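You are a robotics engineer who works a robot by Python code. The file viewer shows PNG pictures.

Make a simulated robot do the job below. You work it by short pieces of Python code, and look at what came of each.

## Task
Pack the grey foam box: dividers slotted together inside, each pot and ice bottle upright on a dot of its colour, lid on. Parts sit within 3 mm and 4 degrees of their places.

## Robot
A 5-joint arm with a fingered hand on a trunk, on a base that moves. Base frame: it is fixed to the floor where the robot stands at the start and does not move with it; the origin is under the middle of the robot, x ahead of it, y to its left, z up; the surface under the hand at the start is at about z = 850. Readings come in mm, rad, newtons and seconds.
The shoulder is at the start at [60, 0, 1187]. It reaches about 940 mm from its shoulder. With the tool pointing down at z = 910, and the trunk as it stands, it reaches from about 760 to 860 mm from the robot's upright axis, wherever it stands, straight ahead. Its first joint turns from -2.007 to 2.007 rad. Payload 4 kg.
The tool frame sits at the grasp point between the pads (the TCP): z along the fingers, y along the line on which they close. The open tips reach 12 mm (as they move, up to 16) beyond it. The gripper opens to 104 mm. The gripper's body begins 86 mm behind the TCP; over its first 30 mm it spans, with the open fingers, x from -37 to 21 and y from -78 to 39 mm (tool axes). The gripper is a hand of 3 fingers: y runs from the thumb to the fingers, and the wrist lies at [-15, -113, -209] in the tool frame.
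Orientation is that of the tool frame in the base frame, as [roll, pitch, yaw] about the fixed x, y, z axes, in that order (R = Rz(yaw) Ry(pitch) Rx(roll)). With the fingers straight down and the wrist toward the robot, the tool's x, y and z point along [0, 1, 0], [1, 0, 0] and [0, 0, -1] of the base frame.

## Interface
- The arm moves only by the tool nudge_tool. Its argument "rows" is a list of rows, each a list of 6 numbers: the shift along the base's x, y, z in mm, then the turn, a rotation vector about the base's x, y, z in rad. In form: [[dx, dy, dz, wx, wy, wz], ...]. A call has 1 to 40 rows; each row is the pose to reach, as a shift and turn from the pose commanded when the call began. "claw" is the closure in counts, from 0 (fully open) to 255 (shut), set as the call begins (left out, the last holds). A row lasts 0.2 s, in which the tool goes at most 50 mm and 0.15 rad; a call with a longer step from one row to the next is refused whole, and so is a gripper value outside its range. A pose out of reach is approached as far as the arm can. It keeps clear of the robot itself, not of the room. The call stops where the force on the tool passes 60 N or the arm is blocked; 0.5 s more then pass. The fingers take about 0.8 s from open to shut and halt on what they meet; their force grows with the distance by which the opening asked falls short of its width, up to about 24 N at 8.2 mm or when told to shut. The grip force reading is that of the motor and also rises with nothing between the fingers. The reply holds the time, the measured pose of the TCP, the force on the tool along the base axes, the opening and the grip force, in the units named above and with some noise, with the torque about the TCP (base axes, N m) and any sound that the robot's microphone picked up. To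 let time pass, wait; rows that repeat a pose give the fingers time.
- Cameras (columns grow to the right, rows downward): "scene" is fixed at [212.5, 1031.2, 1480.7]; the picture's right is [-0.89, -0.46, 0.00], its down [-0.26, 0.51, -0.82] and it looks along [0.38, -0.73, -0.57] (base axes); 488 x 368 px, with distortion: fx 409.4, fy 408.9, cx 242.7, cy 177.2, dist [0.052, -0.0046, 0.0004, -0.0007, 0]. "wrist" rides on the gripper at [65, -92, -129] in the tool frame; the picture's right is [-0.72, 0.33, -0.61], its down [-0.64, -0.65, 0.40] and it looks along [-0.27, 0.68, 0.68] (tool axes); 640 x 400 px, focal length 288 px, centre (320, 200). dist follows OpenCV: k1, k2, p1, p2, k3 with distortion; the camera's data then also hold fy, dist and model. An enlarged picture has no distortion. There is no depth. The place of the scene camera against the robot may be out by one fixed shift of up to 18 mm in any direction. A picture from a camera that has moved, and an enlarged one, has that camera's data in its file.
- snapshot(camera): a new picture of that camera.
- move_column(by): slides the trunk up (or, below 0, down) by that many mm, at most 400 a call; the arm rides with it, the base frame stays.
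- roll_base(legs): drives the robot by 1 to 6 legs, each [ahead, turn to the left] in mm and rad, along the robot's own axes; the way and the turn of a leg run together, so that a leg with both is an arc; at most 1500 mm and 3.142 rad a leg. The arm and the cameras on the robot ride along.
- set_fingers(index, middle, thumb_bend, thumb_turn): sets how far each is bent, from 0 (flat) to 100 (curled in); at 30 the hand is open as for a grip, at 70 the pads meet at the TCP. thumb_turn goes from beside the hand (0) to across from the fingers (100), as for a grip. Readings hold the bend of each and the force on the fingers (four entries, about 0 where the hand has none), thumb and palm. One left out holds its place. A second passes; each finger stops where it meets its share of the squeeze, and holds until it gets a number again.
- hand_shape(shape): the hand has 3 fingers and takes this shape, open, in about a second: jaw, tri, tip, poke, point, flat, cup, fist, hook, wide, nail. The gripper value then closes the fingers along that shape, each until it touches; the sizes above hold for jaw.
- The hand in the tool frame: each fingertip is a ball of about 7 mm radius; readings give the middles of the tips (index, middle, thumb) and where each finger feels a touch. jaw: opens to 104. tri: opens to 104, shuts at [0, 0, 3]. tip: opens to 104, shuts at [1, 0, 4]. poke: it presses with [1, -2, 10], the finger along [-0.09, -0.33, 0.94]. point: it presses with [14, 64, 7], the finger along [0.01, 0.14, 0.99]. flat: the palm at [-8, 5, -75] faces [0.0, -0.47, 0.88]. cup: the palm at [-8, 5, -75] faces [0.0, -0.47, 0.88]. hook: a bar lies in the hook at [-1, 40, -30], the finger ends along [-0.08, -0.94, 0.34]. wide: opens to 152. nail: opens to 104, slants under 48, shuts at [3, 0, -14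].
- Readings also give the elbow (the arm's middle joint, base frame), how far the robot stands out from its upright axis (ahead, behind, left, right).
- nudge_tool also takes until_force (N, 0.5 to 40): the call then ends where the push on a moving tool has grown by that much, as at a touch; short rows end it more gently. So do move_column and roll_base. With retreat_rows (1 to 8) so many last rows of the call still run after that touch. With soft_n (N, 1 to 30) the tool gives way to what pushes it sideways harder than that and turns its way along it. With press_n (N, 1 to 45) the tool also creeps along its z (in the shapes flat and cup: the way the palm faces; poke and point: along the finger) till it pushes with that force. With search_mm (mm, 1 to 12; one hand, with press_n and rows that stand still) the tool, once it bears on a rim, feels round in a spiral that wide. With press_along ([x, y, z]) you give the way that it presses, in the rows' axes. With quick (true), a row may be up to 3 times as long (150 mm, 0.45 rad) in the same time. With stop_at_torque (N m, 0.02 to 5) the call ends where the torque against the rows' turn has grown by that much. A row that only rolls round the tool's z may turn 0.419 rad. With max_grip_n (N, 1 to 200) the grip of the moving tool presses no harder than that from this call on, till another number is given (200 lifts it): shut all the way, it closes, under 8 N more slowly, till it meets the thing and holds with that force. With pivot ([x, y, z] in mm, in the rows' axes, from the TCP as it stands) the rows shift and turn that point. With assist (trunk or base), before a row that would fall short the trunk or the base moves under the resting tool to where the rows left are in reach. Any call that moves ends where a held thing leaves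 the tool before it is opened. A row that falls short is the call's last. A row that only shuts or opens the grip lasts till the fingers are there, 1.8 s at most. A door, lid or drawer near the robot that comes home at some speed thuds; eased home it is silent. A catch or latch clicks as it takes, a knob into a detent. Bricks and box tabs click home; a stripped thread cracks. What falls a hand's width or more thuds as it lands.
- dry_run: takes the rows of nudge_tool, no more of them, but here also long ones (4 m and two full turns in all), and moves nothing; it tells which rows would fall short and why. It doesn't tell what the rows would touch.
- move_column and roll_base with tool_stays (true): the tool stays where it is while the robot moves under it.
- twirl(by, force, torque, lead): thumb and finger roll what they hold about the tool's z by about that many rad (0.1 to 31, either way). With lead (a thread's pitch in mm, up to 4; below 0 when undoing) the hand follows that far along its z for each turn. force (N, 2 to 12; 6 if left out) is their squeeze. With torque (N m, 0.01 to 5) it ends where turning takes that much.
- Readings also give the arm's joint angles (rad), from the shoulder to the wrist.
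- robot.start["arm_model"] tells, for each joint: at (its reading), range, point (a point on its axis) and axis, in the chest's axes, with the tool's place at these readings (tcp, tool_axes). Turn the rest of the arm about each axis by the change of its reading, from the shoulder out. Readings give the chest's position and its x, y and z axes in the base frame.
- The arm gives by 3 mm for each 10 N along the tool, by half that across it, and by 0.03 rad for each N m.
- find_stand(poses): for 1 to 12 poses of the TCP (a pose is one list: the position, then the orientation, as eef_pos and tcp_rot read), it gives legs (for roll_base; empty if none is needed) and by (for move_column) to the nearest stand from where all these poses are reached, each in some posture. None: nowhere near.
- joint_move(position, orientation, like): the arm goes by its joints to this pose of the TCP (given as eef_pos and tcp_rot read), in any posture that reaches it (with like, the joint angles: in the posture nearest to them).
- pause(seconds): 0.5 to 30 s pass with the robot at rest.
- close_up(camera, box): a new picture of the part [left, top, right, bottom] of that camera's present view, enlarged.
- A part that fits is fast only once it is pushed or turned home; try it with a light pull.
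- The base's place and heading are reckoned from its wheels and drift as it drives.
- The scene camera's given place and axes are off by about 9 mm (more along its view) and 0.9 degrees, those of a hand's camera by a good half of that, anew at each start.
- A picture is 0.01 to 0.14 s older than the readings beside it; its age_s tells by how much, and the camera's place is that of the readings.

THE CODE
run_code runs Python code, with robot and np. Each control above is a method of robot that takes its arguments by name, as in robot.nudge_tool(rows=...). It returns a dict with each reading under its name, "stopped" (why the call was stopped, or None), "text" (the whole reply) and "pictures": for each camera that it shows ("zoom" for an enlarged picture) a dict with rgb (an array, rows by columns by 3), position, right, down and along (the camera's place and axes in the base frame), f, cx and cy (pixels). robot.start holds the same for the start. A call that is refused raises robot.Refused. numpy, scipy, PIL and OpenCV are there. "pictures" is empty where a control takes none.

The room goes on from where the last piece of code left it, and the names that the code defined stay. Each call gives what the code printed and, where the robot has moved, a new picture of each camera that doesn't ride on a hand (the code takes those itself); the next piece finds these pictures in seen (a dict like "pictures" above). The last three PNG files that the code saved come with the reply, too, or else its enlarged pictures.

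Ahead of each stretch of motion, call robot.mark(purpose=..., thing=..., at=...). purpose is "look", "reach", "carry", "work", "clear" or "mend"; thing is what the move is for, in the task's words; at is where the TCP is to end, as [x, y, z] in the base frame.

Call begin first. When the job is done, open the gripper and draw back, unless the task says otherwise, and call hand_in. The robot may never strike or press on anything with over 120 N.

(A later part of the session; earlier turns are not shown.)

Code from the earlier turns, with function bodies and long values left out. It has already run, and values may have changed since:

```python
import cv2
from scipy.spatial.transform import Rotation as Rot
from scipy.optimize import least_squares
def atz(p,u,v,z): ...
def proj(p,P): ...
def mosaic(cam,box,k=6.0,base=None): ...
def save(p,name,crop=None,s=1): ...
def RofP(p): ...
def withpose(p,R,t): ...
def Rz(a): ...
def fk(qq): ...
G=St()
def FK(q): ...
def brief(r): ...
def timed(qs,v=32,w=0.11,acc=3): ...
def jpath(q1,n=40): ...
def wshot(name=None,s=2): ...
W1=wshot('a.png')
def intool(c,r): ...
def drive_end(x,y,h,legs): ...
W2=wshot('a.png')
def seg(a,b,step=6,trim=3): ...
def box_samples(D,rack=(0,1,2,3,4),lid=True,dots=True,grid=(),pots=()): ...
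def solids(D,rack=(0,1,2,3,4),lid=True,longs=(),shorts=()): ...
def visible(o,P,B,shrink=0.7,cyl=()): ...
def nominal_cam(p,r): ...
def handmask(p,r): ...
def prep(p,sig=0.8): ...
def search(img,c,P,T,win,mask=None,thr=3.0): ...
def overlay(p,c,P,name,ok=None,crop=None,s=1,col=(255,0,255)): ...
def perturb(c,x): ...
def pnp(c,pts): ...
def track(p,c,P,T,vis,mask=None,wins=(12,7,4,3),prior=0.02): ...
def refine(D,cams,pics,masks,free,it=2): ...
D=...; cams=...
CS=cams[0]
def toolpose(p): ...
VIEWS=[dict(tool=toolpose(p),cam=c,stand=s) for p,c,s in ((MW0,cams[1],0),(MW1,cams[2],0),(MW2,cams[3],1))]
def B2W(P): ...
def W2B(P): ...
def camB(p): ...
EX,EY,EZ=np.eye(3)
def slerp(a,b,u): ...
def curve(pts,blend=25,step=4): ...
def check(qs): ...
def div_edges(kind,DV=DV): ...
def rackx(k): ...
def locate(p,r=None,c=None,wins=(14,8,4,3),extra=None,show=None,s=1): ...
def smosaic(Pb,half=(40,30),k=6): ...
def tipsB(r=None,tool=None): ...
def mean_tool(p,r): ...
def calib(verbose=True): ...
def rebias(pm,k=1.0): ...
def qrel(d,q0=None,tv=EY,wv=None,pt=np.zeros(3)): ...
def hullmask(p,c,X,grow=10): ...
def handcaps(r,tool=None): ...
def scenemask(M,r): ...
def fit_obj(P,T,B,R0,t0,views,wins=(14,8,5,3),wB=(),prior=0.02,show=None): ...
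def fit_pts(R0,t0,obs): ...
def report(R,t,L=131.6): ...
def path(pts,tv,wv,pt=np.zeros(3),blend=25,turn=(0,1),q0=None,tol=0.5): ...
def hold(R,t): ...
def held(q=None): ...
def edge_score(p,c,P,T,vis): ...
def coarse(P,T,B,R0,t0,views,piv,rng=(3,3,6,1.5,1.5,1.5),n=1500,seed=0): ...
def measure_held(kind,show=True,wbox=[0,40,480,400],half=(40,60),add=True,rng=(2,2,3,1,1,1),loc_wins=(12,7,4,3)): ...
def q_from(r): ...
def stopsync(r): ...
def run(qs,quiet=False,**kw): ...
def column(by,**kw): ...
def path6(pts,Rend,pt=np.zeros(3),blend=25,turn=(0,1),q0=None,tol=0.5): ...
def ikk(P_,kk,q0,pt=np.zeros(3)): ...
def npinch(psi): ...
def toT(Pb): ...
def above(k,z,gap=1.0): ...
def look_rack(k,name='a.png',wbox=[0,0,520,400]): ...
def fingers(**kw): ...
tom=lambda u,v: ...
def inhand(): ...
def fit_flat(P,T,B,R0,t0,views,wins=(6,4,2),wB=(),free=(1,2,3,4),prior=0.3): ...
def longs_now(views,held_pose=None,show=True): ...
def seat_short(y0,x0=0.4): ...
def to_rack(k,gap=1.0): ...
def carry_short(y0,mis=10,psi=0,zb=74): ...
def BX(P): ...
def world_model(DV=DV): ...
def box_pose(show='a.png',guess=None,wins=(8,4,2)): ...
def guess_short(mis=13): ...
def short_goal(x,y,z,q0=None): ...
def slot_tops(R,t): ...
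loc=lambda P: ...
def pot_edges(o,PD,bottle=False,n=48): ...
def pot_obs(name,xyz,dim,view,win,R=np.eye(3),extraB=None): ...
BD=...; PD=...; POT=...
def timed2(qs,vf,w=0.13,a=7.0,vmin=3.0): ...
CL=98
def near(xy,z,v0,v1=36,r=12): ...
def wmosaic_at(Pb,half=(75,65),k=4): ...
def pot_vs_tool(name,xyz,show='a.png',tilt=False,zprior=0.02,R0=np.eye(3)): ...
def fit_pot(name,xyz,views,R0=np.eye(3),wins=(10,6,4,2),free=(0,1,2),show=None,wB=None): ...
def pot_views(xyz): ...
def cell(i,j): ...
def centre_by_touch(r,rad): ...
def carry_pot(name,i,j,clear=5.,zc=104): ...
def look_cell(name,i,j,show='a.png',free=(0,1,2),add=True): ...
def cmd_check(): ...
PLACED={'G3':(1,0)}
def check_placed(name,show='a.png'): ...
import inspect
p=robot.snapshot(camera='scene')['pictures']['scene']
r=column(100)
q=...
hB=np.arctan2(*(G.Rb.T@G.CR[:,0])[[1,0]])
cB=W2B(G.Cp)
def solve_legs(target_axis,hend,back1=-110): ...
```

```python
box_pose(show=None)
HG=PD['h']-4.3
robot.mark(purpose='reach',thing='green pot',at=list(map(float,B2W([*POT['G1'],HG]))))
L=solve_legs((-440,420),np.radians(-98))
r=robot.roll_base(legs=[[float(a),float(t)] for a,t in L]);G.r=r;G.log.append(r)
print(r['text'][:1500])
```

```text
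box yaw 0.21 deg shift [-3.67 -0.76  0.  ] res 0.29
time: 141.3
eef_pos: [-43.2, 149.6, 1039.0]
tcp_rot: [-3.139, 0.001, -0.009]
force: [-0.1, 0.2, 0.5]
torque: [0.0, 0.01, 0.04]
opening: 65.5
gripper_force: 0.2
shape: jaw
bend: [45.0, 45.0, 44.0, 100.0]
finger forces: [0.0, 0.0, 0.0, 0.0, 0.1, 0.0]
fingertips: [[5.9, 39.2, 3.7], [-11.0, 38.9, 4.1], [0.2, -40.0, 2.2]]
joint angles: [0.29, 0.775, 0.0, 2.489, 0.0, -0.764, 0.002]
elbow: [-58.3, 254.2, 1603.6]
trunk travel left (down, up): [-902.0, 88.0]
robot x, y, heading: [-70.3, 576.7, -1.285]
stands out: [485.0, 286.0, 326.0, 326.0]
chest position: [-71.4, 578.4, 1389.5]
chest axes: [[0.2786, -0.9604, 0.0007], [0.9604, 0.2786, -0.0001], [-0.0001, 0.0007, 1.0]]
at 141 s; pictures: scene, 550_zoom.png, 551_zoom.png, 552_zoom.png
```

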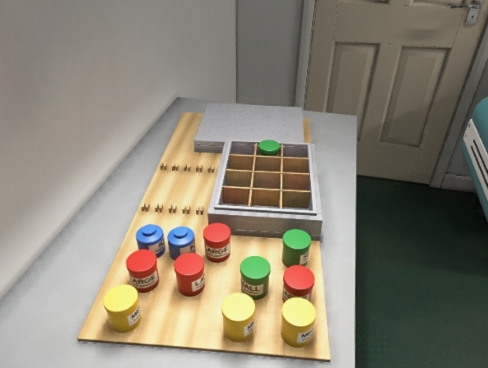

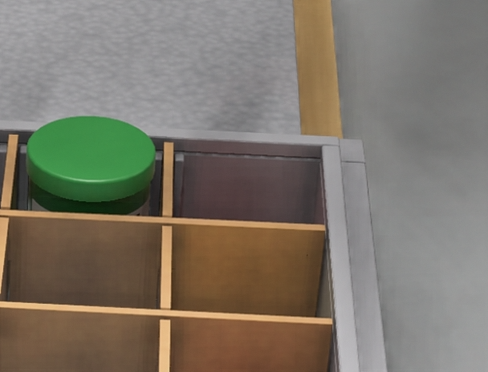

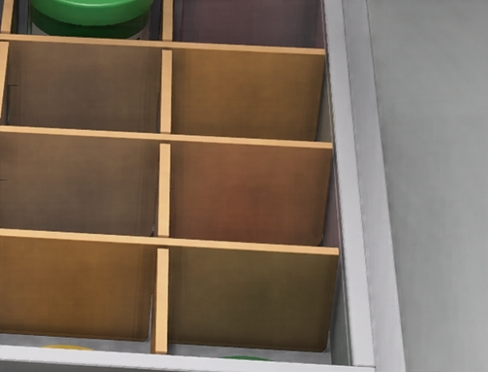

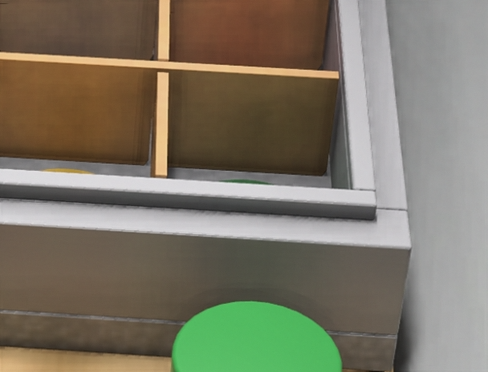

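```python
rs=[robot.snapshot(camera='wrist') for _ in range(12)]
print([k for k in rs[0].keys()])
if 'chest position' in rs[0]:
    print(np.array([x['chest position'] for x in rs]).std(0))
def avg_pose(n=12):
    ps=[toolpose(wshot()) for _ in range(n)];return np.mean([p for p,R in ps],0),Rot.from_matrix([R for p,R in ps]).mean().as_matrix(),np.std([p for p,R in ps],0)
pm,Rm,sd=avg_pose();print(pm,sd,Rot.from_matrix(Rm).as_euler('xyz'))
A=np.array(r['chest axes']);h=np.arctan2(A[0,1]-A[1,0],A[0,0]+A[1,1]);print(h,G.q)
CR_old,Cp_old=G.CR.copy(),G.Cp.copy()
G.CR=Rz(h);G.Cp=np.array([*r['chest position'][:2],G.Cp[2]]);G.p,G.R=FK(G.q);print(G.p,Rot.from_matrix(G.R).as_euler('xyz'),Cp_old)
cmd_check()
print('axis',W2B(G.Cp+G.CR@[60,0,0]))
```

```text
['stopped', 'text', 'taken', 'pictures']
[ -44.89  148.37 1039.61] [0. 0. 0.] [-3.14 -0.   -0.01]
-1.288458228205763 [ 0.29  0.79  0.    2.49  0.   -0.78 -0.  ]
[ -42.38  150.86 1038.75] [-3.14  0.   -0.  ] [ 138.41   86.7  1392.6 ]
every row is in reach | commanded minus mine [-1.27 -1.83 -0.07]
axis [-443.55  418.54  528.54]
at 141 s; pictures: scene
```

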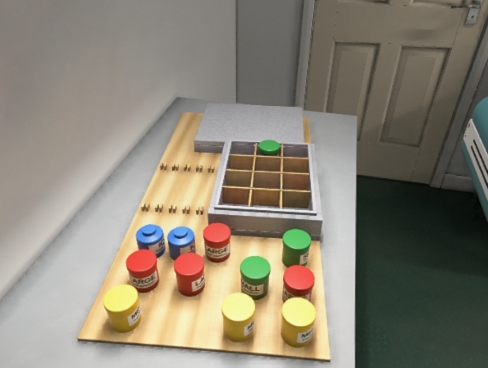

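```python
np.set_printoptions(precision=3,suppress=True)
d=robot.dry_run(rows=[[0,0,0,0,0,0]]);F=np.array(d['fingertips at the last pose, as now bent (base frame)']);print(F,G.p+np.array(G.r['fingertips'])@G.R.T)
pc=G.p+np.array([-1.27,-1.83,-0.07])
yawm=Rot.from_matrix(Rm).as_euler('xyz')[2];print(yawm,Rot.from_matrix(G.R).as_euler('xyz'))
p0,R0=fk(G.q);y0=Rot.from_matrix(R0).as_euler('xyz')[2]
def f(x):
    P=np.r_[x[:2],0]+Rz(x[2])@p0
    return np.r_[(P[:2]-pc[:2])/.5,(x[:2]-r['chest position'][:2])/.9,(x[:2]-r['robot x, y, heading'][:2])/.9,(x[2]+1.285)/.003,(x[2]-h)/.003,(x[2]+y0+0.009)/.004,(x[2]+y0-yawm)/.004]
s=least_squares(f,[-71,578,-1.288]);print(s.x,s.fun)
G.CR=Rz(s.x[2]);G.Cp[:2]=s.x[:2];G.p,G.R=FK(G.q);cmd_check()
np.set_printoptions(precision=2,suppress=True)
# swing on an arc round joint 1
ax=W2B(G.Cp+G.CR@[60,0,0]);p0B=W2B(G.p);print(ax,p0B)
GP=np.array([-1,0,3.5]);tgt=np.array([*POT['G1'],HG+50])
def polar(P): return np.hypot(*(P[:2]-ax[:2])),np.arctan2(*(P[:2]-ax[:2])[::-1])
(r0,a0),(r1,a1)=polar(p0B),polar(tgt);print(r0,np.degrees(a0),r1,np.degrees(a1))
pts=[B2W([ax[0]+(r0+(r1-r0)*u)*np.cos(a0+(a1-a0)*u),ax[1]+(r0+(r1-r0)*u)*np.sin(a0+(a1-a0)*u),p0B[2]+(tgt[2]+15-p0B[2])*u**2]) for u in np.linspace(0,.96,13)[1:]]+[B2W(tgt)]
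qa=path(pts,EZ,-EZ,pt=GP,blend=12)
qs=timed2(qa,lambda p,u:46,w=.135,a=8);print(max(q[3] for q in qs));check(qs)
```

```text
[[ -38.  110. 1035.]
 [ -55.  110. 1035.]
 [ -43.  189. 1036.]] [[ -36.62   111.64  1034.991]
 [ -53.519  111.998 1034.636]
 [ -42.045  190.857 1036.595]]
-0.009147800254069915 [-3.14   0.003 -0.003]
[-71.321 576.988  -1.291] [ 0.581  0.694  0.088 -1.569 -1.134  0.32  -1.978 -0.825  0.778  0.815]
every row is in reach | commanded minus mine [-0.261 -0.353 -0.074]
[-444.15  417.22  528.54] [-571.69   71.87  176.58]
368.1438766723125 -110.26954159745667 427.0659014756819 -28.66026596637592
2.4857435341738876
18 rows: every row is in reach
at 141 s; pictures: scene
```

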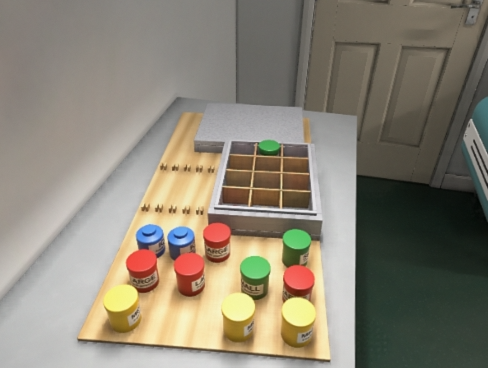

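```python
r=run(qs)
Mw=mosaic('wrist',[0,0,640,400],k=2);G.Mw=Mw
c=camB(Mw);P,T,B=world_model();overlay(Mw,c,P,'a.png')
p=robot.snapshot(camera='scene')['pictures']['scene'];pc_=withpose(p,RofP(CS),CS['position'])
Ms=smosaic(tipsB().mean(0),half=(40,30));overlay(Ms,Ms,tipsB(),'b.png',s=2)
```

```text
t 145.3 stopped None | pos [371.4, 470.9, 972.0] cmd [371.9 470.8 971.4] | F [-0.4, 0.0, -0.1] T [0.01, 0.02, 0.02] | open 65.5 grip 0.1 [0.1, 0.0, 0.1, 0.0, 0.0, 0.0] | q [-1.14, 1.009, 0.0, 2.21, 0.0, -0.721, 0.003] {"joints allow a turn about the tool's z of": [0.0, 0.0]}
at 145 s; pictures: scene, a.png, b.png
```

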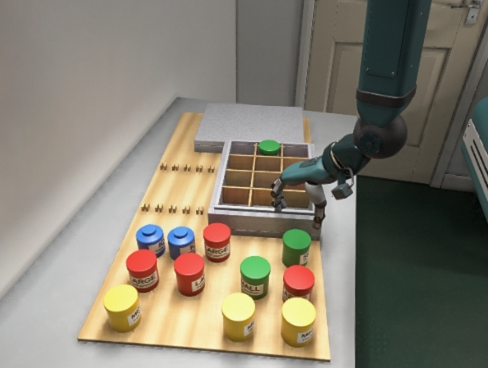

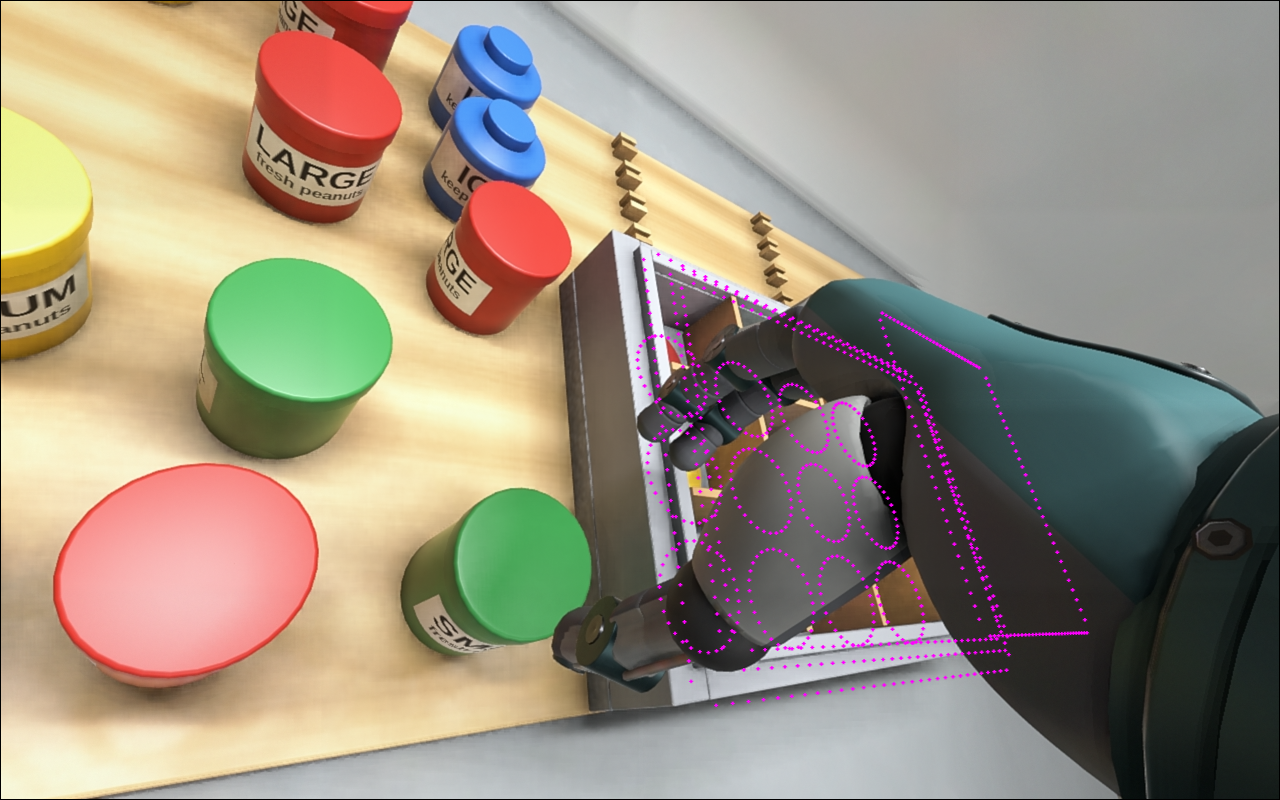

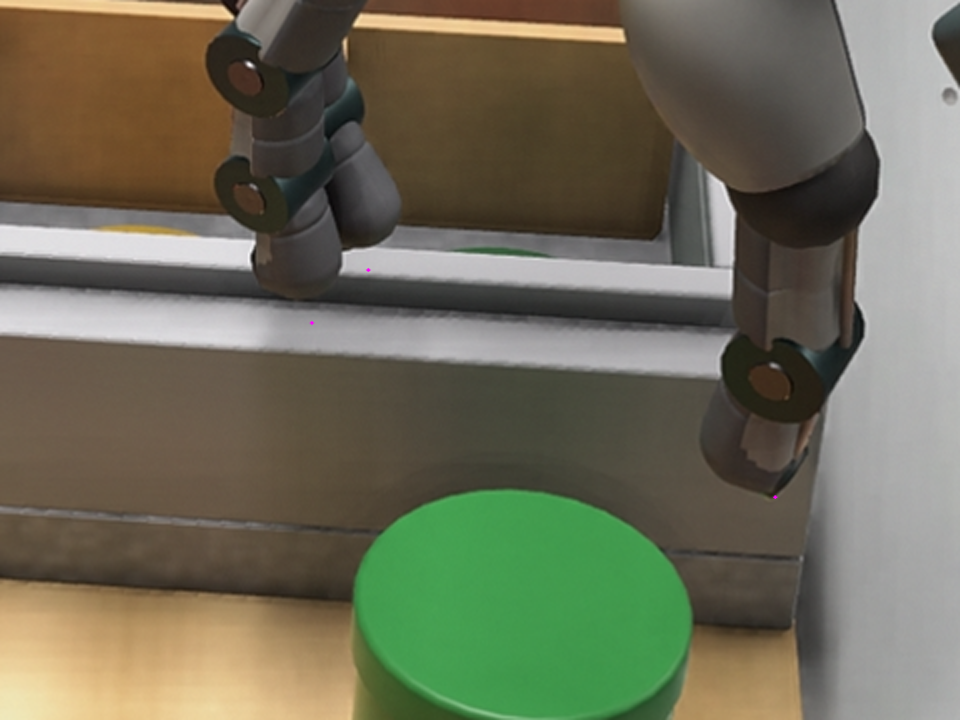

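```python
print(G.cyl)
POT2={}
for n,xy in POT.items():
    if n=='G3': continue
    Ms=smosaic([*xy,35],half=(30,26));R_,t,st=fit_pot(n,[*xy,0],[(Ms,Ms,scenemask(Ms,G.r))],free=(0,1),wins=(6,4,2));POT2[n]=t[:2];print(n,t[:2],t[:2]-xy,st)
```

```text
{'R1': (np.float64(87.13120704653878), np.float64(209.09791627123124), 0, 61.4, 27.6), 'R2': (np.float64(212.7538407372168), np.float64(294.28289036152114), 0, 61.4, 27.6), 'R3': (np.float64(125.12084726377694), np.float64(294.7961415659911), 0, 61.4, 27.6), 'R4': (np.float64(-71.42107946718359), np.float64(306.8127122120345), 0, 61.4, 27.6), 'G1': (np.float64(-69.40867858902143), np.float64(212.39184096660009), 0, 61.4, 27.6), 'G2': (np.float64(5.842939244295841), np.float64(291.23766782860463), 0, 61.4, 27.6), 'Y1': (np.float64(222.41478506958947), np.float64(377.1503068697771), 0, 61.4, 27.6), 'Y2': (np.float64(27.876370419685237), np.float64(377.19184625166326), 0, 61.4, 27.6), 'Y3': (np.float64(-69.30717243479425), np.float64(377.2734081903568), 0, 61.4, 27.6), 'B1': (np.float64(222.58262208589832), np.float64(211.5373324942352), 0, 61.4, 27.6), 'B2': (np.float64(159.12846536940802), np.float64(212.0567474892364), 0, 61.4, 27.6), 'G3': (np.float64(-3.3270585330957934), np.float64(-101.66911043570572), 17.8, 78.2, 27.5)}
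R1 [ 87.27 207.68] [ 0.14 -1.42] ([81], 0.43)
R2 [213.14 292.82] [ 0.39 -1.46] ([76], 0.46)
R3 [125.31 293.45] [ 0.19 -1.35] ([83], 0.52)
R4 [-71.75 305.28] [-0.32 -1.53] ([70], 0.51)
G1 [-69.68 211.1 ] [-0.27 -1.29] ([74], 0.47)
G2 [  5.73 289.8 ] [-0.11 -1.43] ([73], 0.43)
Y1 [222.83 375.97] [ 0.42 -1.18] ([84], 0.47)
Y2 [ 27.7  375.93] [-0.17 -1.27] ([85], 0.58)
Y3 [-69.7  375.95] [-0.39 -1.32] ([83], 0.58)
B1 [222.51 211.21] [-0.07 -0.32] ([88], 0.39)
B2 [159.09 211.79] [-0.04 -0.27] ([88], 0.35)
at 145 s; pictures: 606_zoom.png, 607_zoom.png, 608_zoom.png
```

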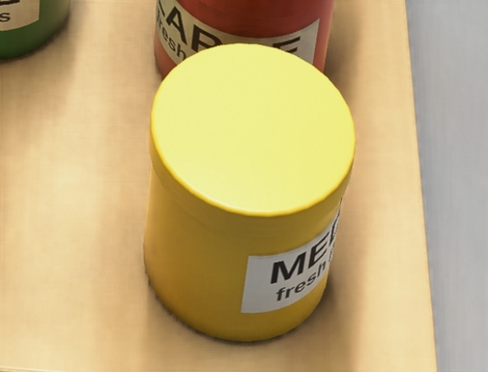

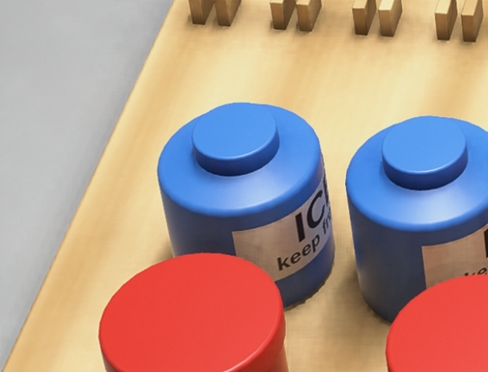

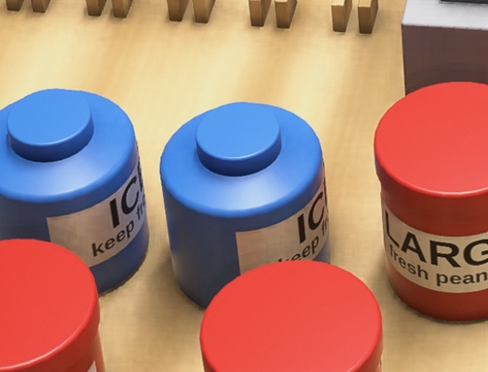

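```python
POT.update(POT2)
def setcyl(n,t):
    G.cyl[n]=(t[0],t[1],t[2],t[2]+(60.4 if n[0]!='B' else 50),27.5)
for n in POT2: setcyl(n,[*POT2[n],0])
def pots_model(o,skip=()):
    Ps=[];Ts=[];Vs=[];B=world_model()[2]
    for n,v in G.cyl.items():
        if n in skip: continue
        bottle=n[0]=='B';dim=BD if bottle else PD;xyz=np.array(v[:3]);oo=o-xyz;P,T=pot_edges(oo,dim,bottle,n=32)
        own=[(0,0,1.5,dim['hs']-2,dim['rb']-2),(0,0,dim['hs'],dim['h']-2,dim['rk']-1.5)] if bottle else [(0,0,1.5,dim['h']-2,dim['rb']-2),(0,0,dim['h']-dim['hc'],dim['h']-2,dim['rc']-1.3)]
        ok=visible(oo,P,[],cyl=own)&visible(o,P+xyz,B,cyl=[w for k,w in G.cyl.items() if k!=n])
        Ps.append(P+xyz);Ts.append(T);Vs.append(ok)
    return np.vstack(Ps),np.vstack(Ts),np.concatenate(Vs)
def locate2(p,c=None,wins=(12,8,4,3),skip=(),show=None,r=None):
    P,T,B=world_model();c=c or camB(p);m=handmask(p,r or G.r)
    vis=visible(c['position'],P,B,cyl=G.cyl.values());P2,T2,v2=pots_model(c['position'],skip)
    P=np.vstack([P,P2]);T=np.vstack([T,T2]);vis=np.r_[vis,v2];vis&=(P-c['position'])@c['along']>30
    c0=c;c,ok,st=track(p,c,P,T,vis,m,wins);print('locate',st,c['position'],'moved',c['position']-c0['position'])
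    if show: overlay(p,c,P,show,ok)
    return c
clicks=[([*POT['G2'],60.4],(298,330)),([*POT['G1'],60.4],(522,563)),([*POT['R1'],60.4],(516,232)),([*POT['R3'],60.4],(330,88)),([*POT['R4'],60.4],(186,567)),(BX([D['ox'],D['oy'],D['hw']]),(613,231))]
Rb0,tb0=G.Rb.copy(),G.tb.copy()
def f(x):
    G.Rb=Rz(x[2]/300)@Rb0;G.tb=tb0+[x[0],x[1],0];c=camB(Mw);return np.concatenate([proj(c,np.array(X,float))[0]-uv for X,uv in clicks])
s=least_squares(f,[0,0,0.]);f(s.x);print(s.x,s.fun)
c=locate2(Mw,show='a.png');c=locate2(Mw,c=c,wins=(4,3),show='a.png')
G.stand=2;VIEWS.append(dict(tool=mean_tool(Mw,G.r),cam=c,stand=2));calib()
```

```text
[-3.34 20.73 10.98] [ 1.17 -0.61 -2.5   2.98  3.3  -1.41  0.9  -1.9   1.15  0.17 -5.65  0.2 ]
locate (571, 0.4) [-112.09  312.39  248.05] moved [-1.6   2.64 -1.69]
locate (573, 0.4) [-112.08  312.36  248.09] moved [ 0.02 -0.04  0.04]
tip [-0.17  0.77]
tip [-0.02 -0.59]
tip [ 0.25 -0.28]
scene [ 0.18 -0.6   1.  ]
scene [2.   0.45 0.1 ]
scene [ 0.08 -0.46  0.75]
2 [ 0.   -0.   -1.29] [ 2.47 -0.99 -0.  ]
mount [ 0.31 -0.05 -0.17] [ 7.18 -8.13 -9.8 ] scale 1.0072 z 860.51 stands [[516.94 298.39]
 [516.48 297.83]
 [516.03 316.99]] [22.   21.95 24.44]
at 145 s; pictures: a.png
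```

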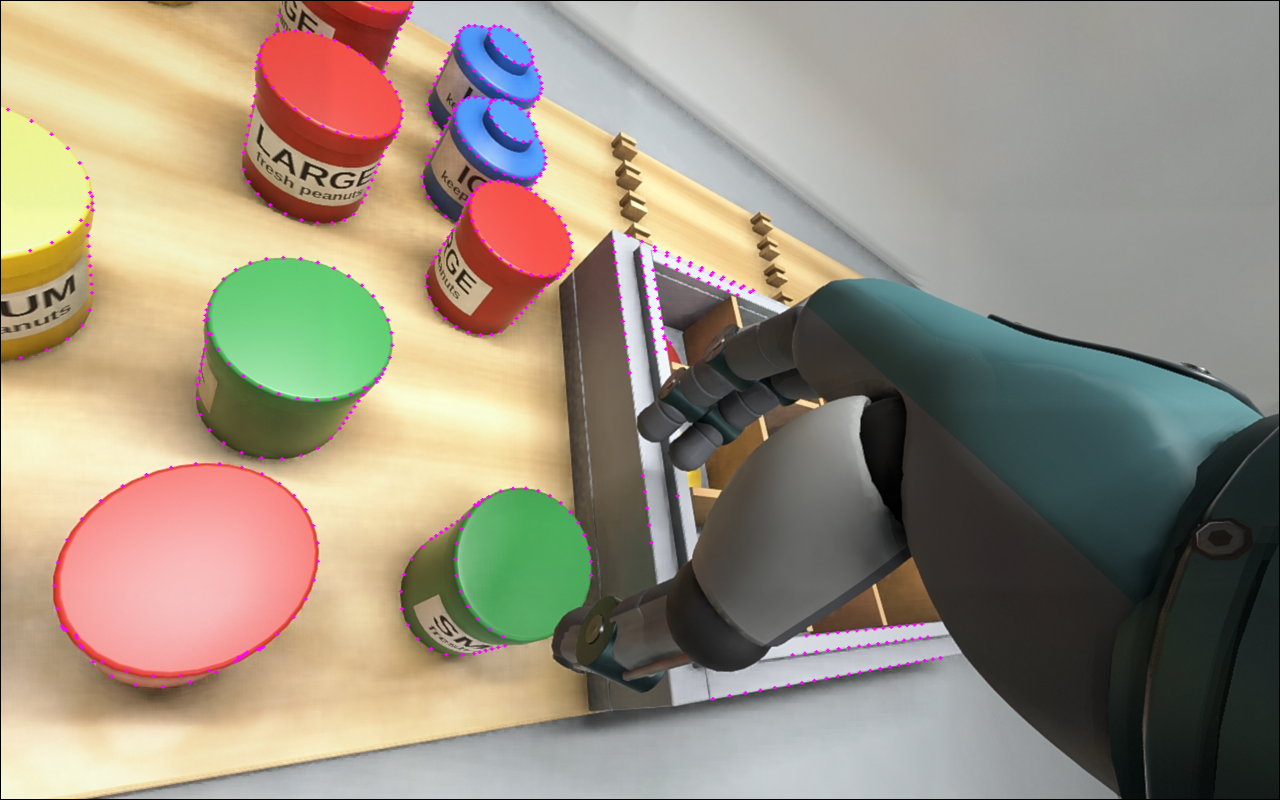

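```python
def tool_cam(c):
    Rt=RofP(c)@G.HR.T;return c['position']-Rt@G.Ht/G.sc,Rt
def where(skip=(),show=None,add=True,box=(0,0,560,400)):
    """true grasp point (box frame) by the wrist camera, and its offset from the commanded one"""
    Mw=mosaic('wrist',list(box),k=2);c=locate2(Mw,skip=skip,show=show);G.Mw,G.c=Mw,c
    if add: VIEWS.append(dict(tool=mean_tool(Mw,G.r),cam=c,stand=G.stand))
    p,R=tool_cam(c);g=p+R@GP/G.sc;d=g-W2B(G.p+G.R@GP);dr=Rot.from_matrix(R@(G.Rb.T@G.R).T).as_rotvec()
    print('grasp point',g,'minus commanded',d,'turn mrad',dr*1000);return g,d
p_,R_=tool_cam(c);g=p_+R_@GP/G.sc;d=g-W2B(G.p+G.R@GP);print(g,d,W2B(np.array(G.r['eef_pos'])+G.R@GP))
G.d=d
t=np.array([*POT['G1'],HG])-d
qa=path([B2W(t+[0,0,24]),B2W(t)],EZ,-EZ,pt=GP,blend=12)
qs=timed2(qa,lambda p,u:22 if u<.6 else 11,a=6)
if check(qs): r=run(qs)
g,d=where(show='a.png');print('want',POT['G1'],HG)
Ms=smosaic(tipsB().mean(0),half=(40,30));p_,R_=tool_cam(G.c);overlay(Ms,Ms,np.array(G.r['fingertips'])@R_.T/G.sc+p_,'b.png',s=2)
```

```text
[-66.97 197.83 106.42] [ 0.7   0.47 -0.22] [-68.06 197.69 107.22]
6 rows: every row is in reach
t 146.9 stopped None | pos [362.5, 482.0, 920.3] cmd [363.9 481.8 920.8] | F [-0.6, 0.7, 0.1] T [0.0, -0.01, 0.0] | open 65.5 grip 0.0 [0.0, 0.0, 0.0, 0.1, 0.0, 0.0] | q [-1.162, 1.171, 0.0, 2.129, 0.0, -0.798, 0.003] {"joints allow a turn about the tool's z of": [0.0, 0.0]}
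locate (460, 0.51) [-117.02  324.22  197.81] moved [-0.88 -1.57 -1.19]
grasp point [-69.67 210.95  55.86] minus commanded [ 0.71  0.32 -0.48] turn mrad [ 6.34  1.68 -2.4 ]
want [-69.68 211.1 ] 56.12496110101448
at 147 s; pictures: scene, a.png, b.png
```

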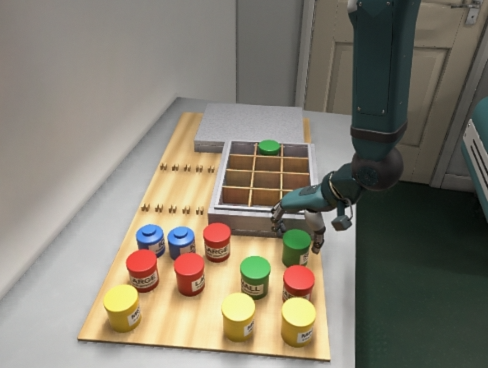

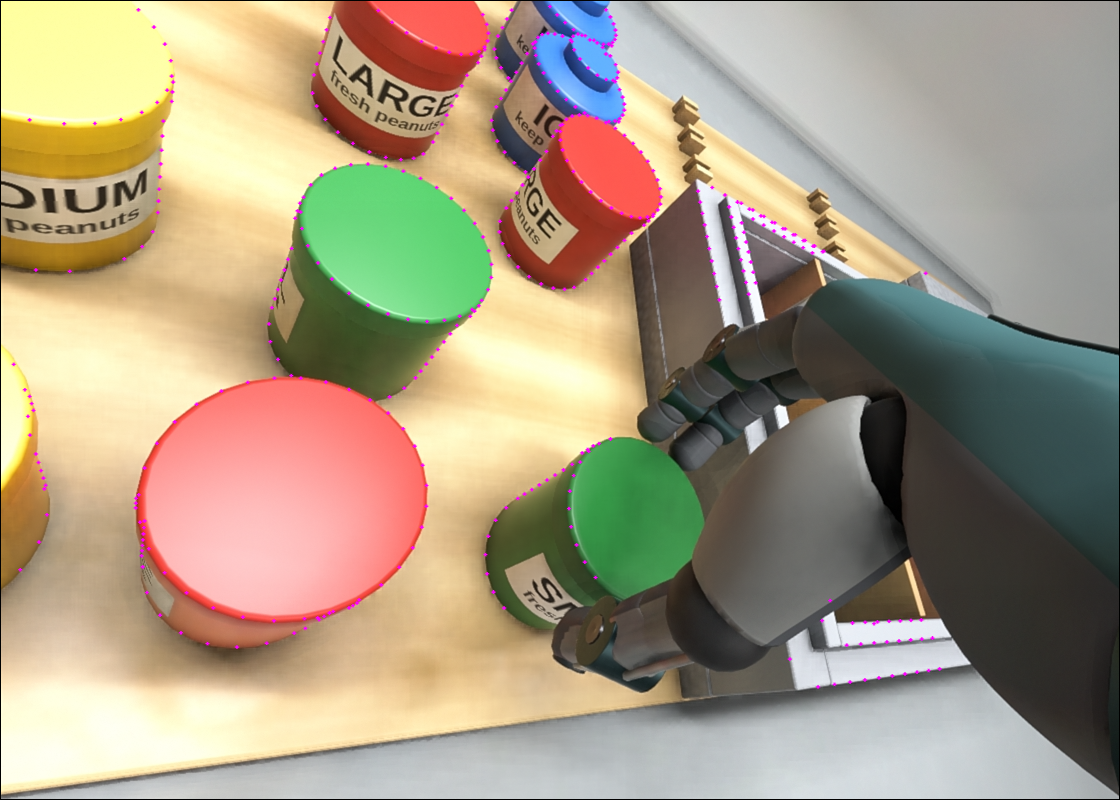

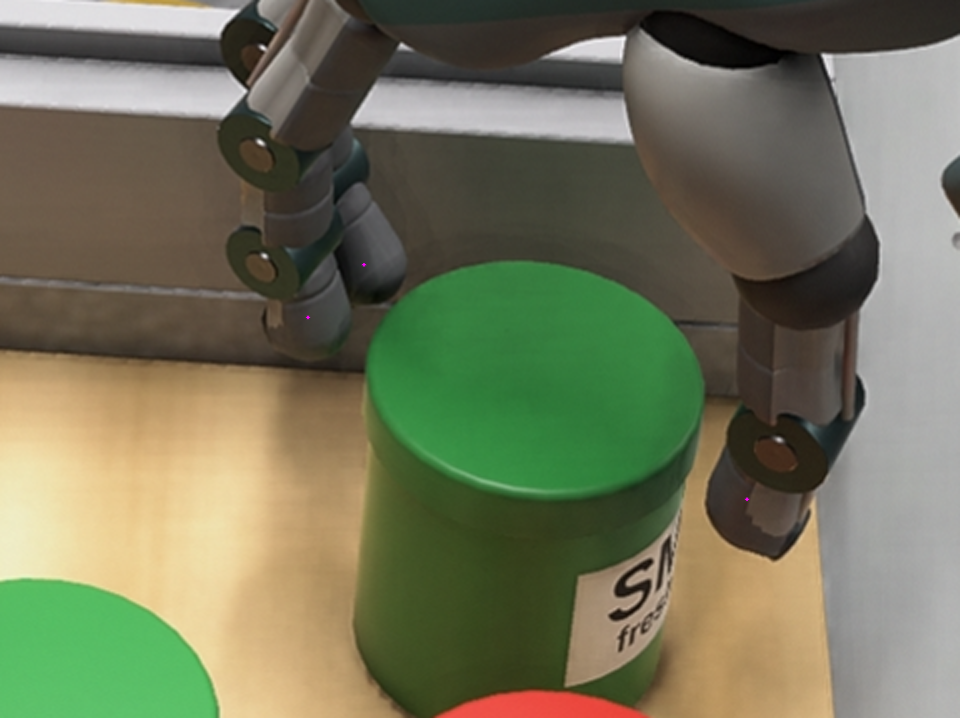

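```python
def grip(n=14):
    r=robot.nudge_tool(rows=[[0]*6],claw=255,max_grip_n=n);G.r=r;G.log.append(r);brief(r);print(r['fingertips'],r.get('touch'));return r
def in_hand(name,xyz,show='a.png',free=(0,1)):
    """pose of the gripped pot against the true tool, from the wrist camera"""
    Mw=mosaic('wrist',[0,0,560,400],k=2);c=locate2(Mw,skip=(name,));M2=mosaic('wrist',[225,170,385,340],k=4);c2=withpose(M2,RofP(c),c['position'])
    Ms=smosaic(np.array(xyz)+[0,0,40],half=(40,30))
    R,t,st=fit_pot(name,xyz,[(M2,c2,handmask(M2,G.r)),(Ms,Ms,scenemask(Ms,G.r))],free=free,show=show,wins=(8,4,2))
    p,Rt=tool_cam(c);ot=Rt.T@(t-p)*G.sc;d=p-W2B(G.p);print('pot',t,st,'in tool',ot,'tilt',np.degrees(R[:2,2]),'tool true - cmd',d);return R,t,ot,Rt
r=grip()
print('by touch',centre_by_touch(r,27.4))
R_,t_,ot,Rt=in_hand('G1',[*POT['G1'],0])
```

```text
t 148.2 stopped None | pos [362.6, 482.1, 920.3] cmd [363.9 481.8 920.8] | F [-0.5, -0.3, -0.5] T [0.0, -0.02, 0.01] | open 47.0 grip 14.0 [8.1, 4.5, 0.1, 0.0, 12.1, 0.0] | q [-1.162, 1.171, 0.0, 2.129, 0.0, -0.799, 0.003] {'mean force': [-0.15, 0.18, -0.06], 'touch': [[5.3, 25.0, 4.8], [-9.8, 25.4, 4.1], [-0.7, -28.2, 2.0]], "joints allow a turn about the tool's z of": [0.0, 0.0]}
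[[6.1, 29.0, 3.9], [-10.9, 30.6, 3.9], [-0.8, -33.5, 3.1]] [[5.3, 25.0, 4.8], [-9.8, 25.4, 4.1], [-0.7, -28.2, 2.0]]
by touch [-2.51 -1.28]
locate (436, 0.5) [-116.84  324.3   197.89] moved [-0.83 -1.54 -1.12]
pot [-70.96 211.55   0.  ] ([33, 49], 0.7) in tool [-1.52 -1.25 59.86] tilt [0. 0.] tool true - cmd [ 0.87  0.34 -0.39]
at 148 s; pictures: scene, a.png
```

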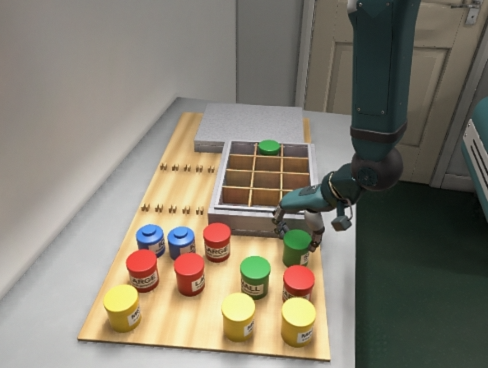

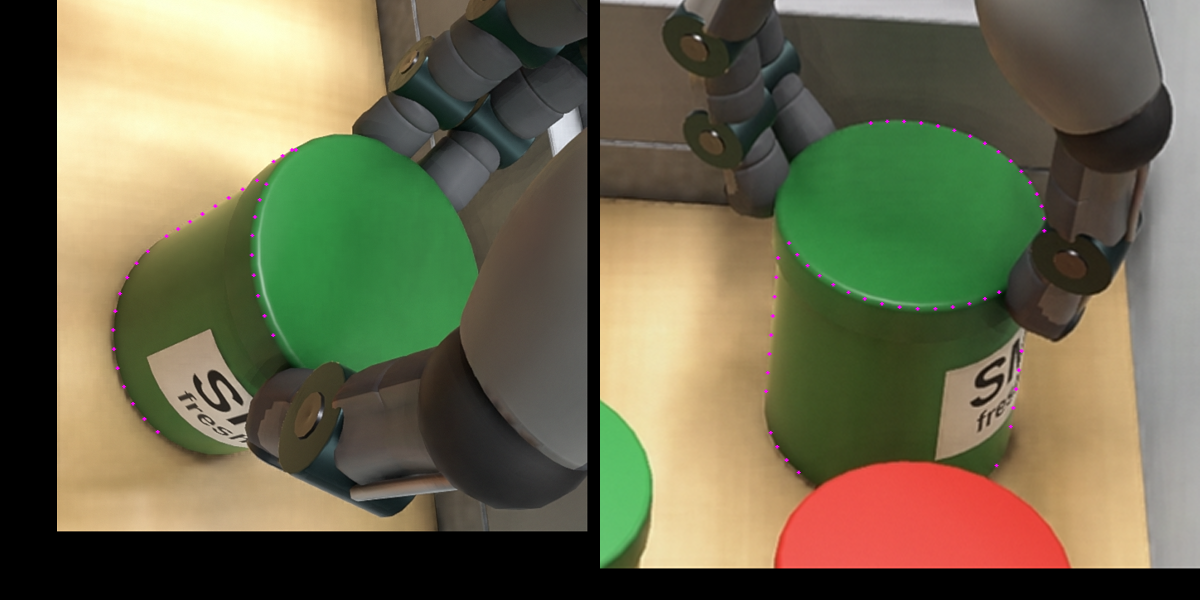

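```python
def thumbmask(p,r):
    k=p['f']/288.3;m=np.zeros(p['rgb'].shape[:2],np.uint8);c=intool(p,r)
    tf=lambda uv:np.array([[(u-320)*k+p['cx'],(v-200)*k+p['cy']] for u,v in uv]).astype(np.int32)
    cv2.fillPoly(m,[tf([(392,150),(405,135),(450,133),(520,155),(640,195),(640,400),(540,400),(480,345),(450,285),(365,325),(335,300),(342,250),(370,205)])],1)
    tip=np.array(r['fingertips'][2]);base=np.array([0,-33,-52.]);mid=(tip+base)/2+[0,-8,0]
    for a,b,r0,r1 in ((tip,mid,10.5,13),(mid,base,13,15)):
        for u in np.linspace(0,1,8):
            X=a+(b-a)*u;uv=proj(c,X)[0];cv2.circle(m,(int(uv[0]),int(uv[1])),int(p['f']*(r0+(r1-r0)*u)/((X-c['position'])@c['along'])*1.12),1,-1)
    return m>0
def pot_fit(name,xyz,R0=np.eye(3),show='a.png',free=(0,1,2,3,4),add=False,showloc=None):
    """pose of a pot at the hand, from both cameras; the wrist camera is located on everything else"""
    old=G.cyl.get(name);G.cyl[name]=(xyz[0],xyz[1],xyz[2],xyz[2]+62,30)
    Mw=mosaic('wrist',[0,0,560,400],k=2);c=locate2(Mw,skip=(name,),show=showloc)
    if old is None: del G.cyl[name]
    else: G.cyl[name]=old
    if add: VIEWS.append(dict(tool=mean_tool(Mw,G.r),cam=c,stand=G.stand))
    M2=mosaic('wrist',[205,165,385,350],k=4);c2=withpose(M2,RofP(c),c['position']);Ms=smosaic(np.array(xyz)+[0,0,40],half=(40,30))
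    G.V=[(M2,c2,thumbmask(M2,G.r)),(Ms,Ms,scenemask(Ms,G.r))];G.c=c;G.Mw=Mw
    R,t,st=fit_pot(name,xyz,G.V,R0=R0,free=free,show=show,wins=(9,6,4,2))
    p,Rt=tool_cam(c);G.true=(p,Rt);G.d=p-W2B(G.p)
    print('pot foot',t,'top',t+R[:,2]*60.4,'tilt deg',np.degrees(R[:2,2]),st,'| tool true - cmd',G.d,'| in tool',Rt.T@(t-p)*G.sc,np.degrees((Rt.T@R[:,2])[:2]));return R,t
R_,t_=pot_fit('G1',[*POT['G1'],0])
```

```text
locate (437, 0.5) [-116.82  324.31  197.93] moved [-0.81 -1.53 -1.07]
pot foot [-71.03 211.56  -0.15] top [-70.43 210.67  60.24] tilt deg [ 0.57 -0.84] ([49, 45], 0.46) | tool true - cmd [ 0.86  0.34 -0.35] | in tool [-1.53 -1.3  60.05] [-0.19  0.64]
at 148 s; pictures: a.png
```

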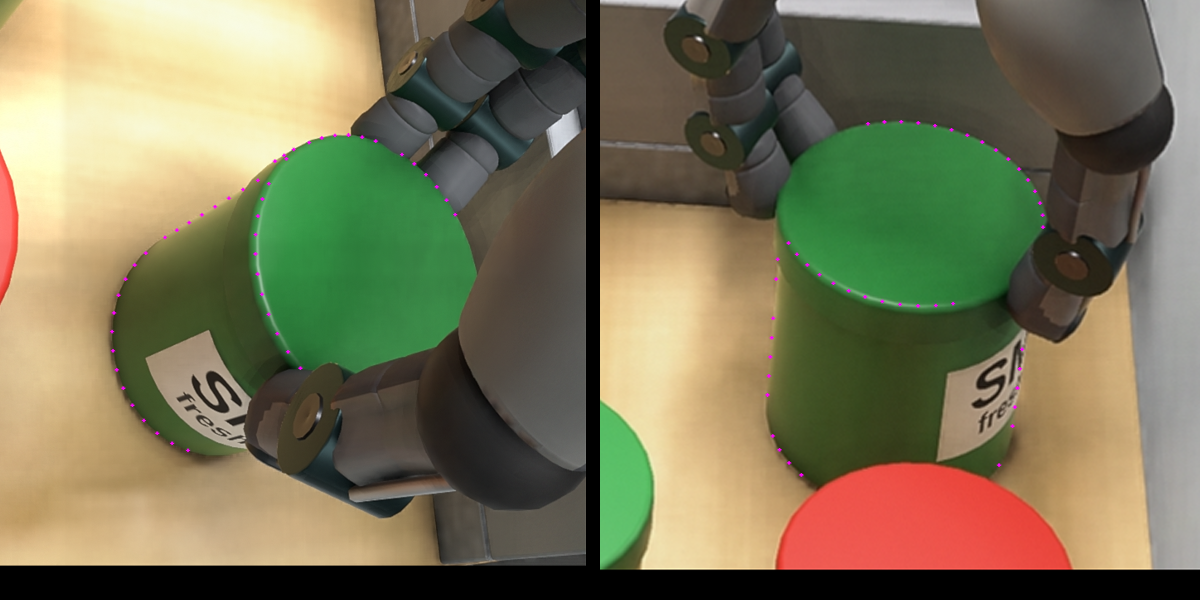

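```python
NAME={'R':'red pot','G':'green pot','Y':'yellow pot','B':'ice bottle'}
def carry2(name,i,j,clear=4.,zc=100,d=None,blend=(36,18)):
    d=G.d if d is None else d
    c=cell(i,j)-d;p0=W2B(G.p+G.R@G.ot)
    robot.mark(purpose='carry',thing=NAME[name[0]],at=list(map(float,B2W(c)+[0,0,G.ot[2]])))
    qa=path([B2W([p0[0],p0[1],zc]),B2W([c[0],c[1],zc]),B2W(c+[0,0,clear])],G.oR[:,2],EZ,pt=G.ot,blend=list(blend),turn=(0,.7))
    # the foot's clearance over the other pots and the box
    worst=1e9
    for q in qa:
        f=held(q)[1]+d
        for k,v in G.cyl.items():
            if k!=name and f[2]<v[2]+60.6+8: worst=min(worst,np.hypot(f[0]-v[0],f[1]-v[1])-54.6)
        if f[2]<66.4+8 and np.hypot(*(f[:2]-c[:2]-d[:2]))>2:
            b=np.abs(G.boxR.T@(f-G.boxt))[:2]-[D['ox'],D['oy']];worst=min(worst,np.linalg.norm(np.maximum(b,0))-27.3)
    def vf(p,u):
        dd=np.hypot(*(p[:2]-c[:2]))
        if u>.5 and dd<10: return 12 if p[2]>G.ot[2]+62 else 14
        return 38
    qs=timed2(qa,vf,a=6.0);print('least side gap %.1f'%worst,'elbow %.2f'%max(q[3] for q in qs))
    assert worst>6
    if check(qs): r=run(qs)
    G.cyl.pop(name,None);return r
def measure_cell(name,i,j,**kw):
    R0,t0=held();R,t=pot_fit(name,t0+G.d,add=True,**kw);c=cell(i,j)
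    print('against the dot: foot',t-c,'top',t+R[:,2]*60.4-c-[0,0,60.4]);return R,t
G.oR=np.diag([1.,-1,-1]);G.ot=np.array([-1.8,-1.2,60.])
r=carry2('G1',0,3,zc=96)
R_,t_=measure_cell('G1',0,3,showloc='b.png')
```

```text
least side gap 31.3 elbow 2.28
16 rows: every row is in reach
t 152.0 stopped None | pos [409.7, 379.4, 943.3] cmd [409.8 379.7 942.8] | F [0.3, 0.1, -0.6] T [0.0, 0.01, 0.0] | open 46.2 grip 14.2 [8.1, 4.8, 0.0, 0.1, 12.6, 0.0] | q [-0.962, 1.114, 0.0, 1.988, 0.0, -0.602, 0.002] {'touch': [[4.9, 25.2, 4.5], [-10.2, 23.6, 4.3], [-1.1, -28.1, 3.6]], "joints allow a turn about the tool's z of": [0.0, 0.0]}
locate (310, 0.41) [-92.58 221.89 219.86] moved [ 2.71  2.23 -0.06]
pot foot [-72.88 101.34  23.42] top [-71.43 101.08  83.8 ] tilt deg [ 1.37 -0.25] ([28, 29], 0.27) | tool true - cmd [0.91 0.57 0.54] | in tool [-1.76 -2.66 59.29] [0.41 0.95]
against the dot: foot [-1.4   1.17  5.62] top [0.05 0.91 5.6 ]
at 152 s; pictures: scene, b.png, a.png
```

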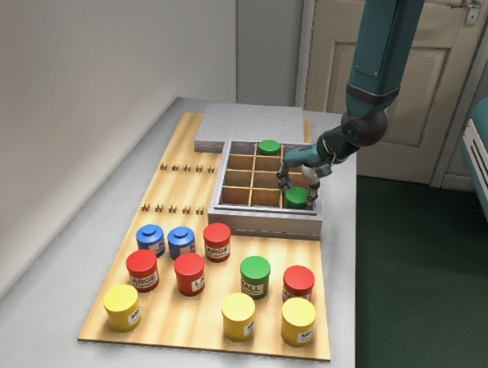

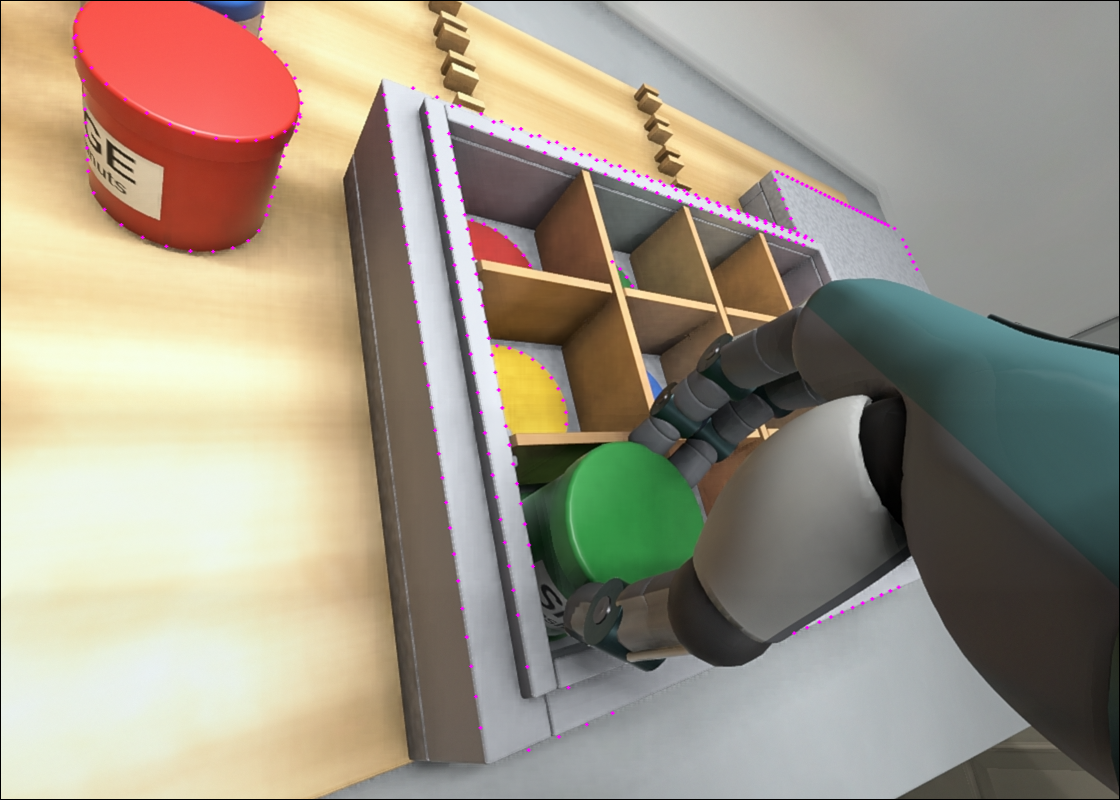

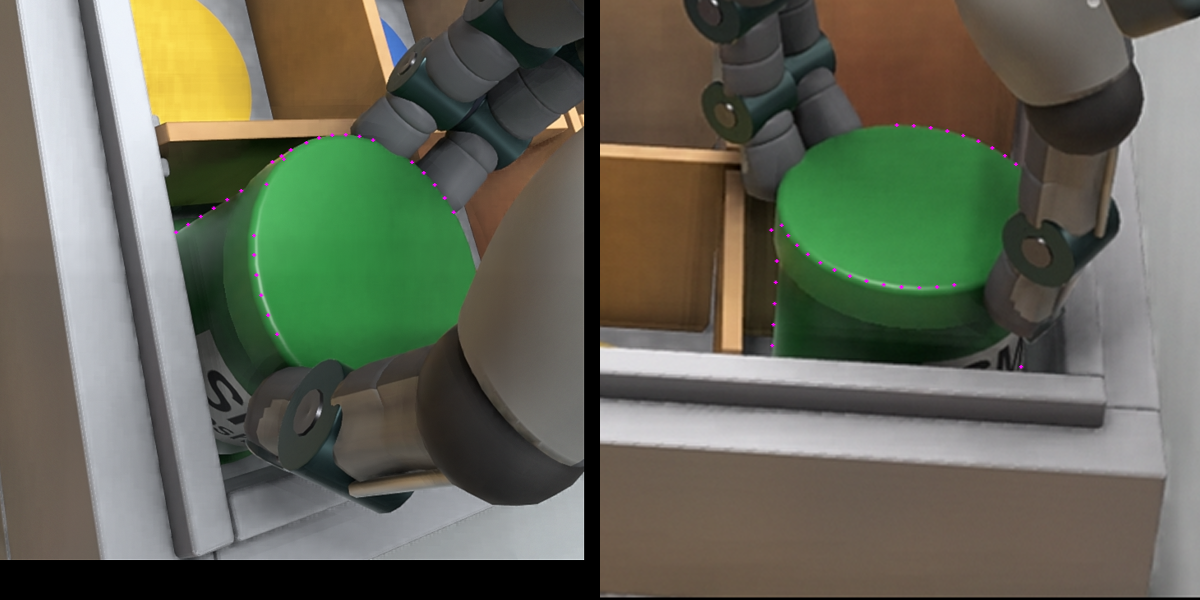

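```python
def set_down(dv,claw=110):
    q1=qrel(np.array(dv)*[1,1,.65],tv=EZ,wv=-EZ);q2=qrel(dv,tv=EZ,wv=-EZ)
    r=run([q1,q2]);print('touch',r.get('touch'));return r
def let_go(name,i,j,claw=110):
    robot.mark(purpose='clear',thing=NAME[name[0]],at=list(map(float,G.p+[0,0,40])))
    r=robot.nudge_tool(rows=[[0]*6],claw=claw);G.r=r;G.log.append(r);brief(r);print(r['fingertips'],r.get('touch'))
    PLACED[name]=(i,j);setcyl(name,cell(i,j));return r
def verify(name,show='a.png'):
    c=cell(*PLACED[name]);R,t=pot_fit(name,c,free=(0,1,2),show=show,add=False);print(name,'off its dot',t-c,
      '| standing: wrist',fit_pot(name,c,G.V[:1],free=(0,1),wins=(6,4,2))[1][:2]-c[:2],'scene',fit_pot(name,c,G.V[1:],free=(0,1),wins=(6,4,2))[1][:2]-c[:2]);return t
r=set_down([0.7,-1.0,-4.7])
R_,t_=measure_cell('G1',0,3,show=None,free=(0,1,2))
r=let_go('G1',0,3)
t_=verify('G1')
```

```text
t 152.6 stopped None | pos [411.0, 377.7, 938.7] cmd [410.9 379.1 938.1] | F [-0.1, -0.6, 0.8] T [0.06, 0.03, -0.03] | open 46.2 grip 14.2 [8.4, 4.8, 0.1, 0.0, 12.9, 0.1] | q [-0.962, 1.127, 0.0, 1.974, 0.0, -0.6, 0.002] {'touch': [[5.6, 23.9, 4.0], [-9.4, 23.9, 3.5], [-1.4, -27.8, 2.9]], "joints allow a turn about the tool's z of": [0.0, 0.0]}
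touch [[5.6, 23.9, 4.0], [-9.4, 23.9, 3.5], [-1.4, -27.8, 2.9]]
locate (314, 0.4) [-91.65 220.35 215.68] moved [3.4  1.13 0.41]
pot foot [-70.53  98.36  17.86] top [-70.53  98.36  78.26] tilt deg [0. 0.] ([29, 29], 0.52) | tool true - cmd [1.12 0.15 0.91] | in tool [-1.92 -0.47 60.55] [-0.33 -0.26]
against the dot: foot [ 0.95 -1.81  0.06] top [ 0.95 -1.81  0.06]
t 153.6 stopped None | pos [411.1, 377.6, 938.4] cmd [410.9 379.1 938.1] | F [0.9, -0.1, 0.1] T [-0.01, -0.02, -0.01] | open 59.1 grip 0.0 [0.0, 0.0, 0.1, 0.1, 0.0, 0.0] | q [-0.962, 1.127, 0.0, 1.974, 0.0, -0.602, 0.002] {'mean force': [0.14, -0.31, 0.31], "joints allow a turn about the tool's z of": [0.0, 0.0]}
[[5.4, 37.5, 3.7], [-11.4, 37.3, 4.4], [-0.8, -37.6, 2.6]] None
locate (308, 0.44) [-91.3  220.34 215.4 ] moved [3.79 1.22 0.43]
pot foot [-70.92 101.23  20.24] top [-70.92 101.23  80.64] tilt deg [0. 0.] ([29, 35], 0.41) | tool true - cmd [1.31 0.03 0.71] | in tool [-0.08 -2.98 57.95] [-0.39 -0.26]
G1 off its dot [0.56 1.06 2.44] | standing: wrist [ 1.21 -0.62] scene [ 0.17 -1.86]
at 154 s; pictures: scene, a.png
```

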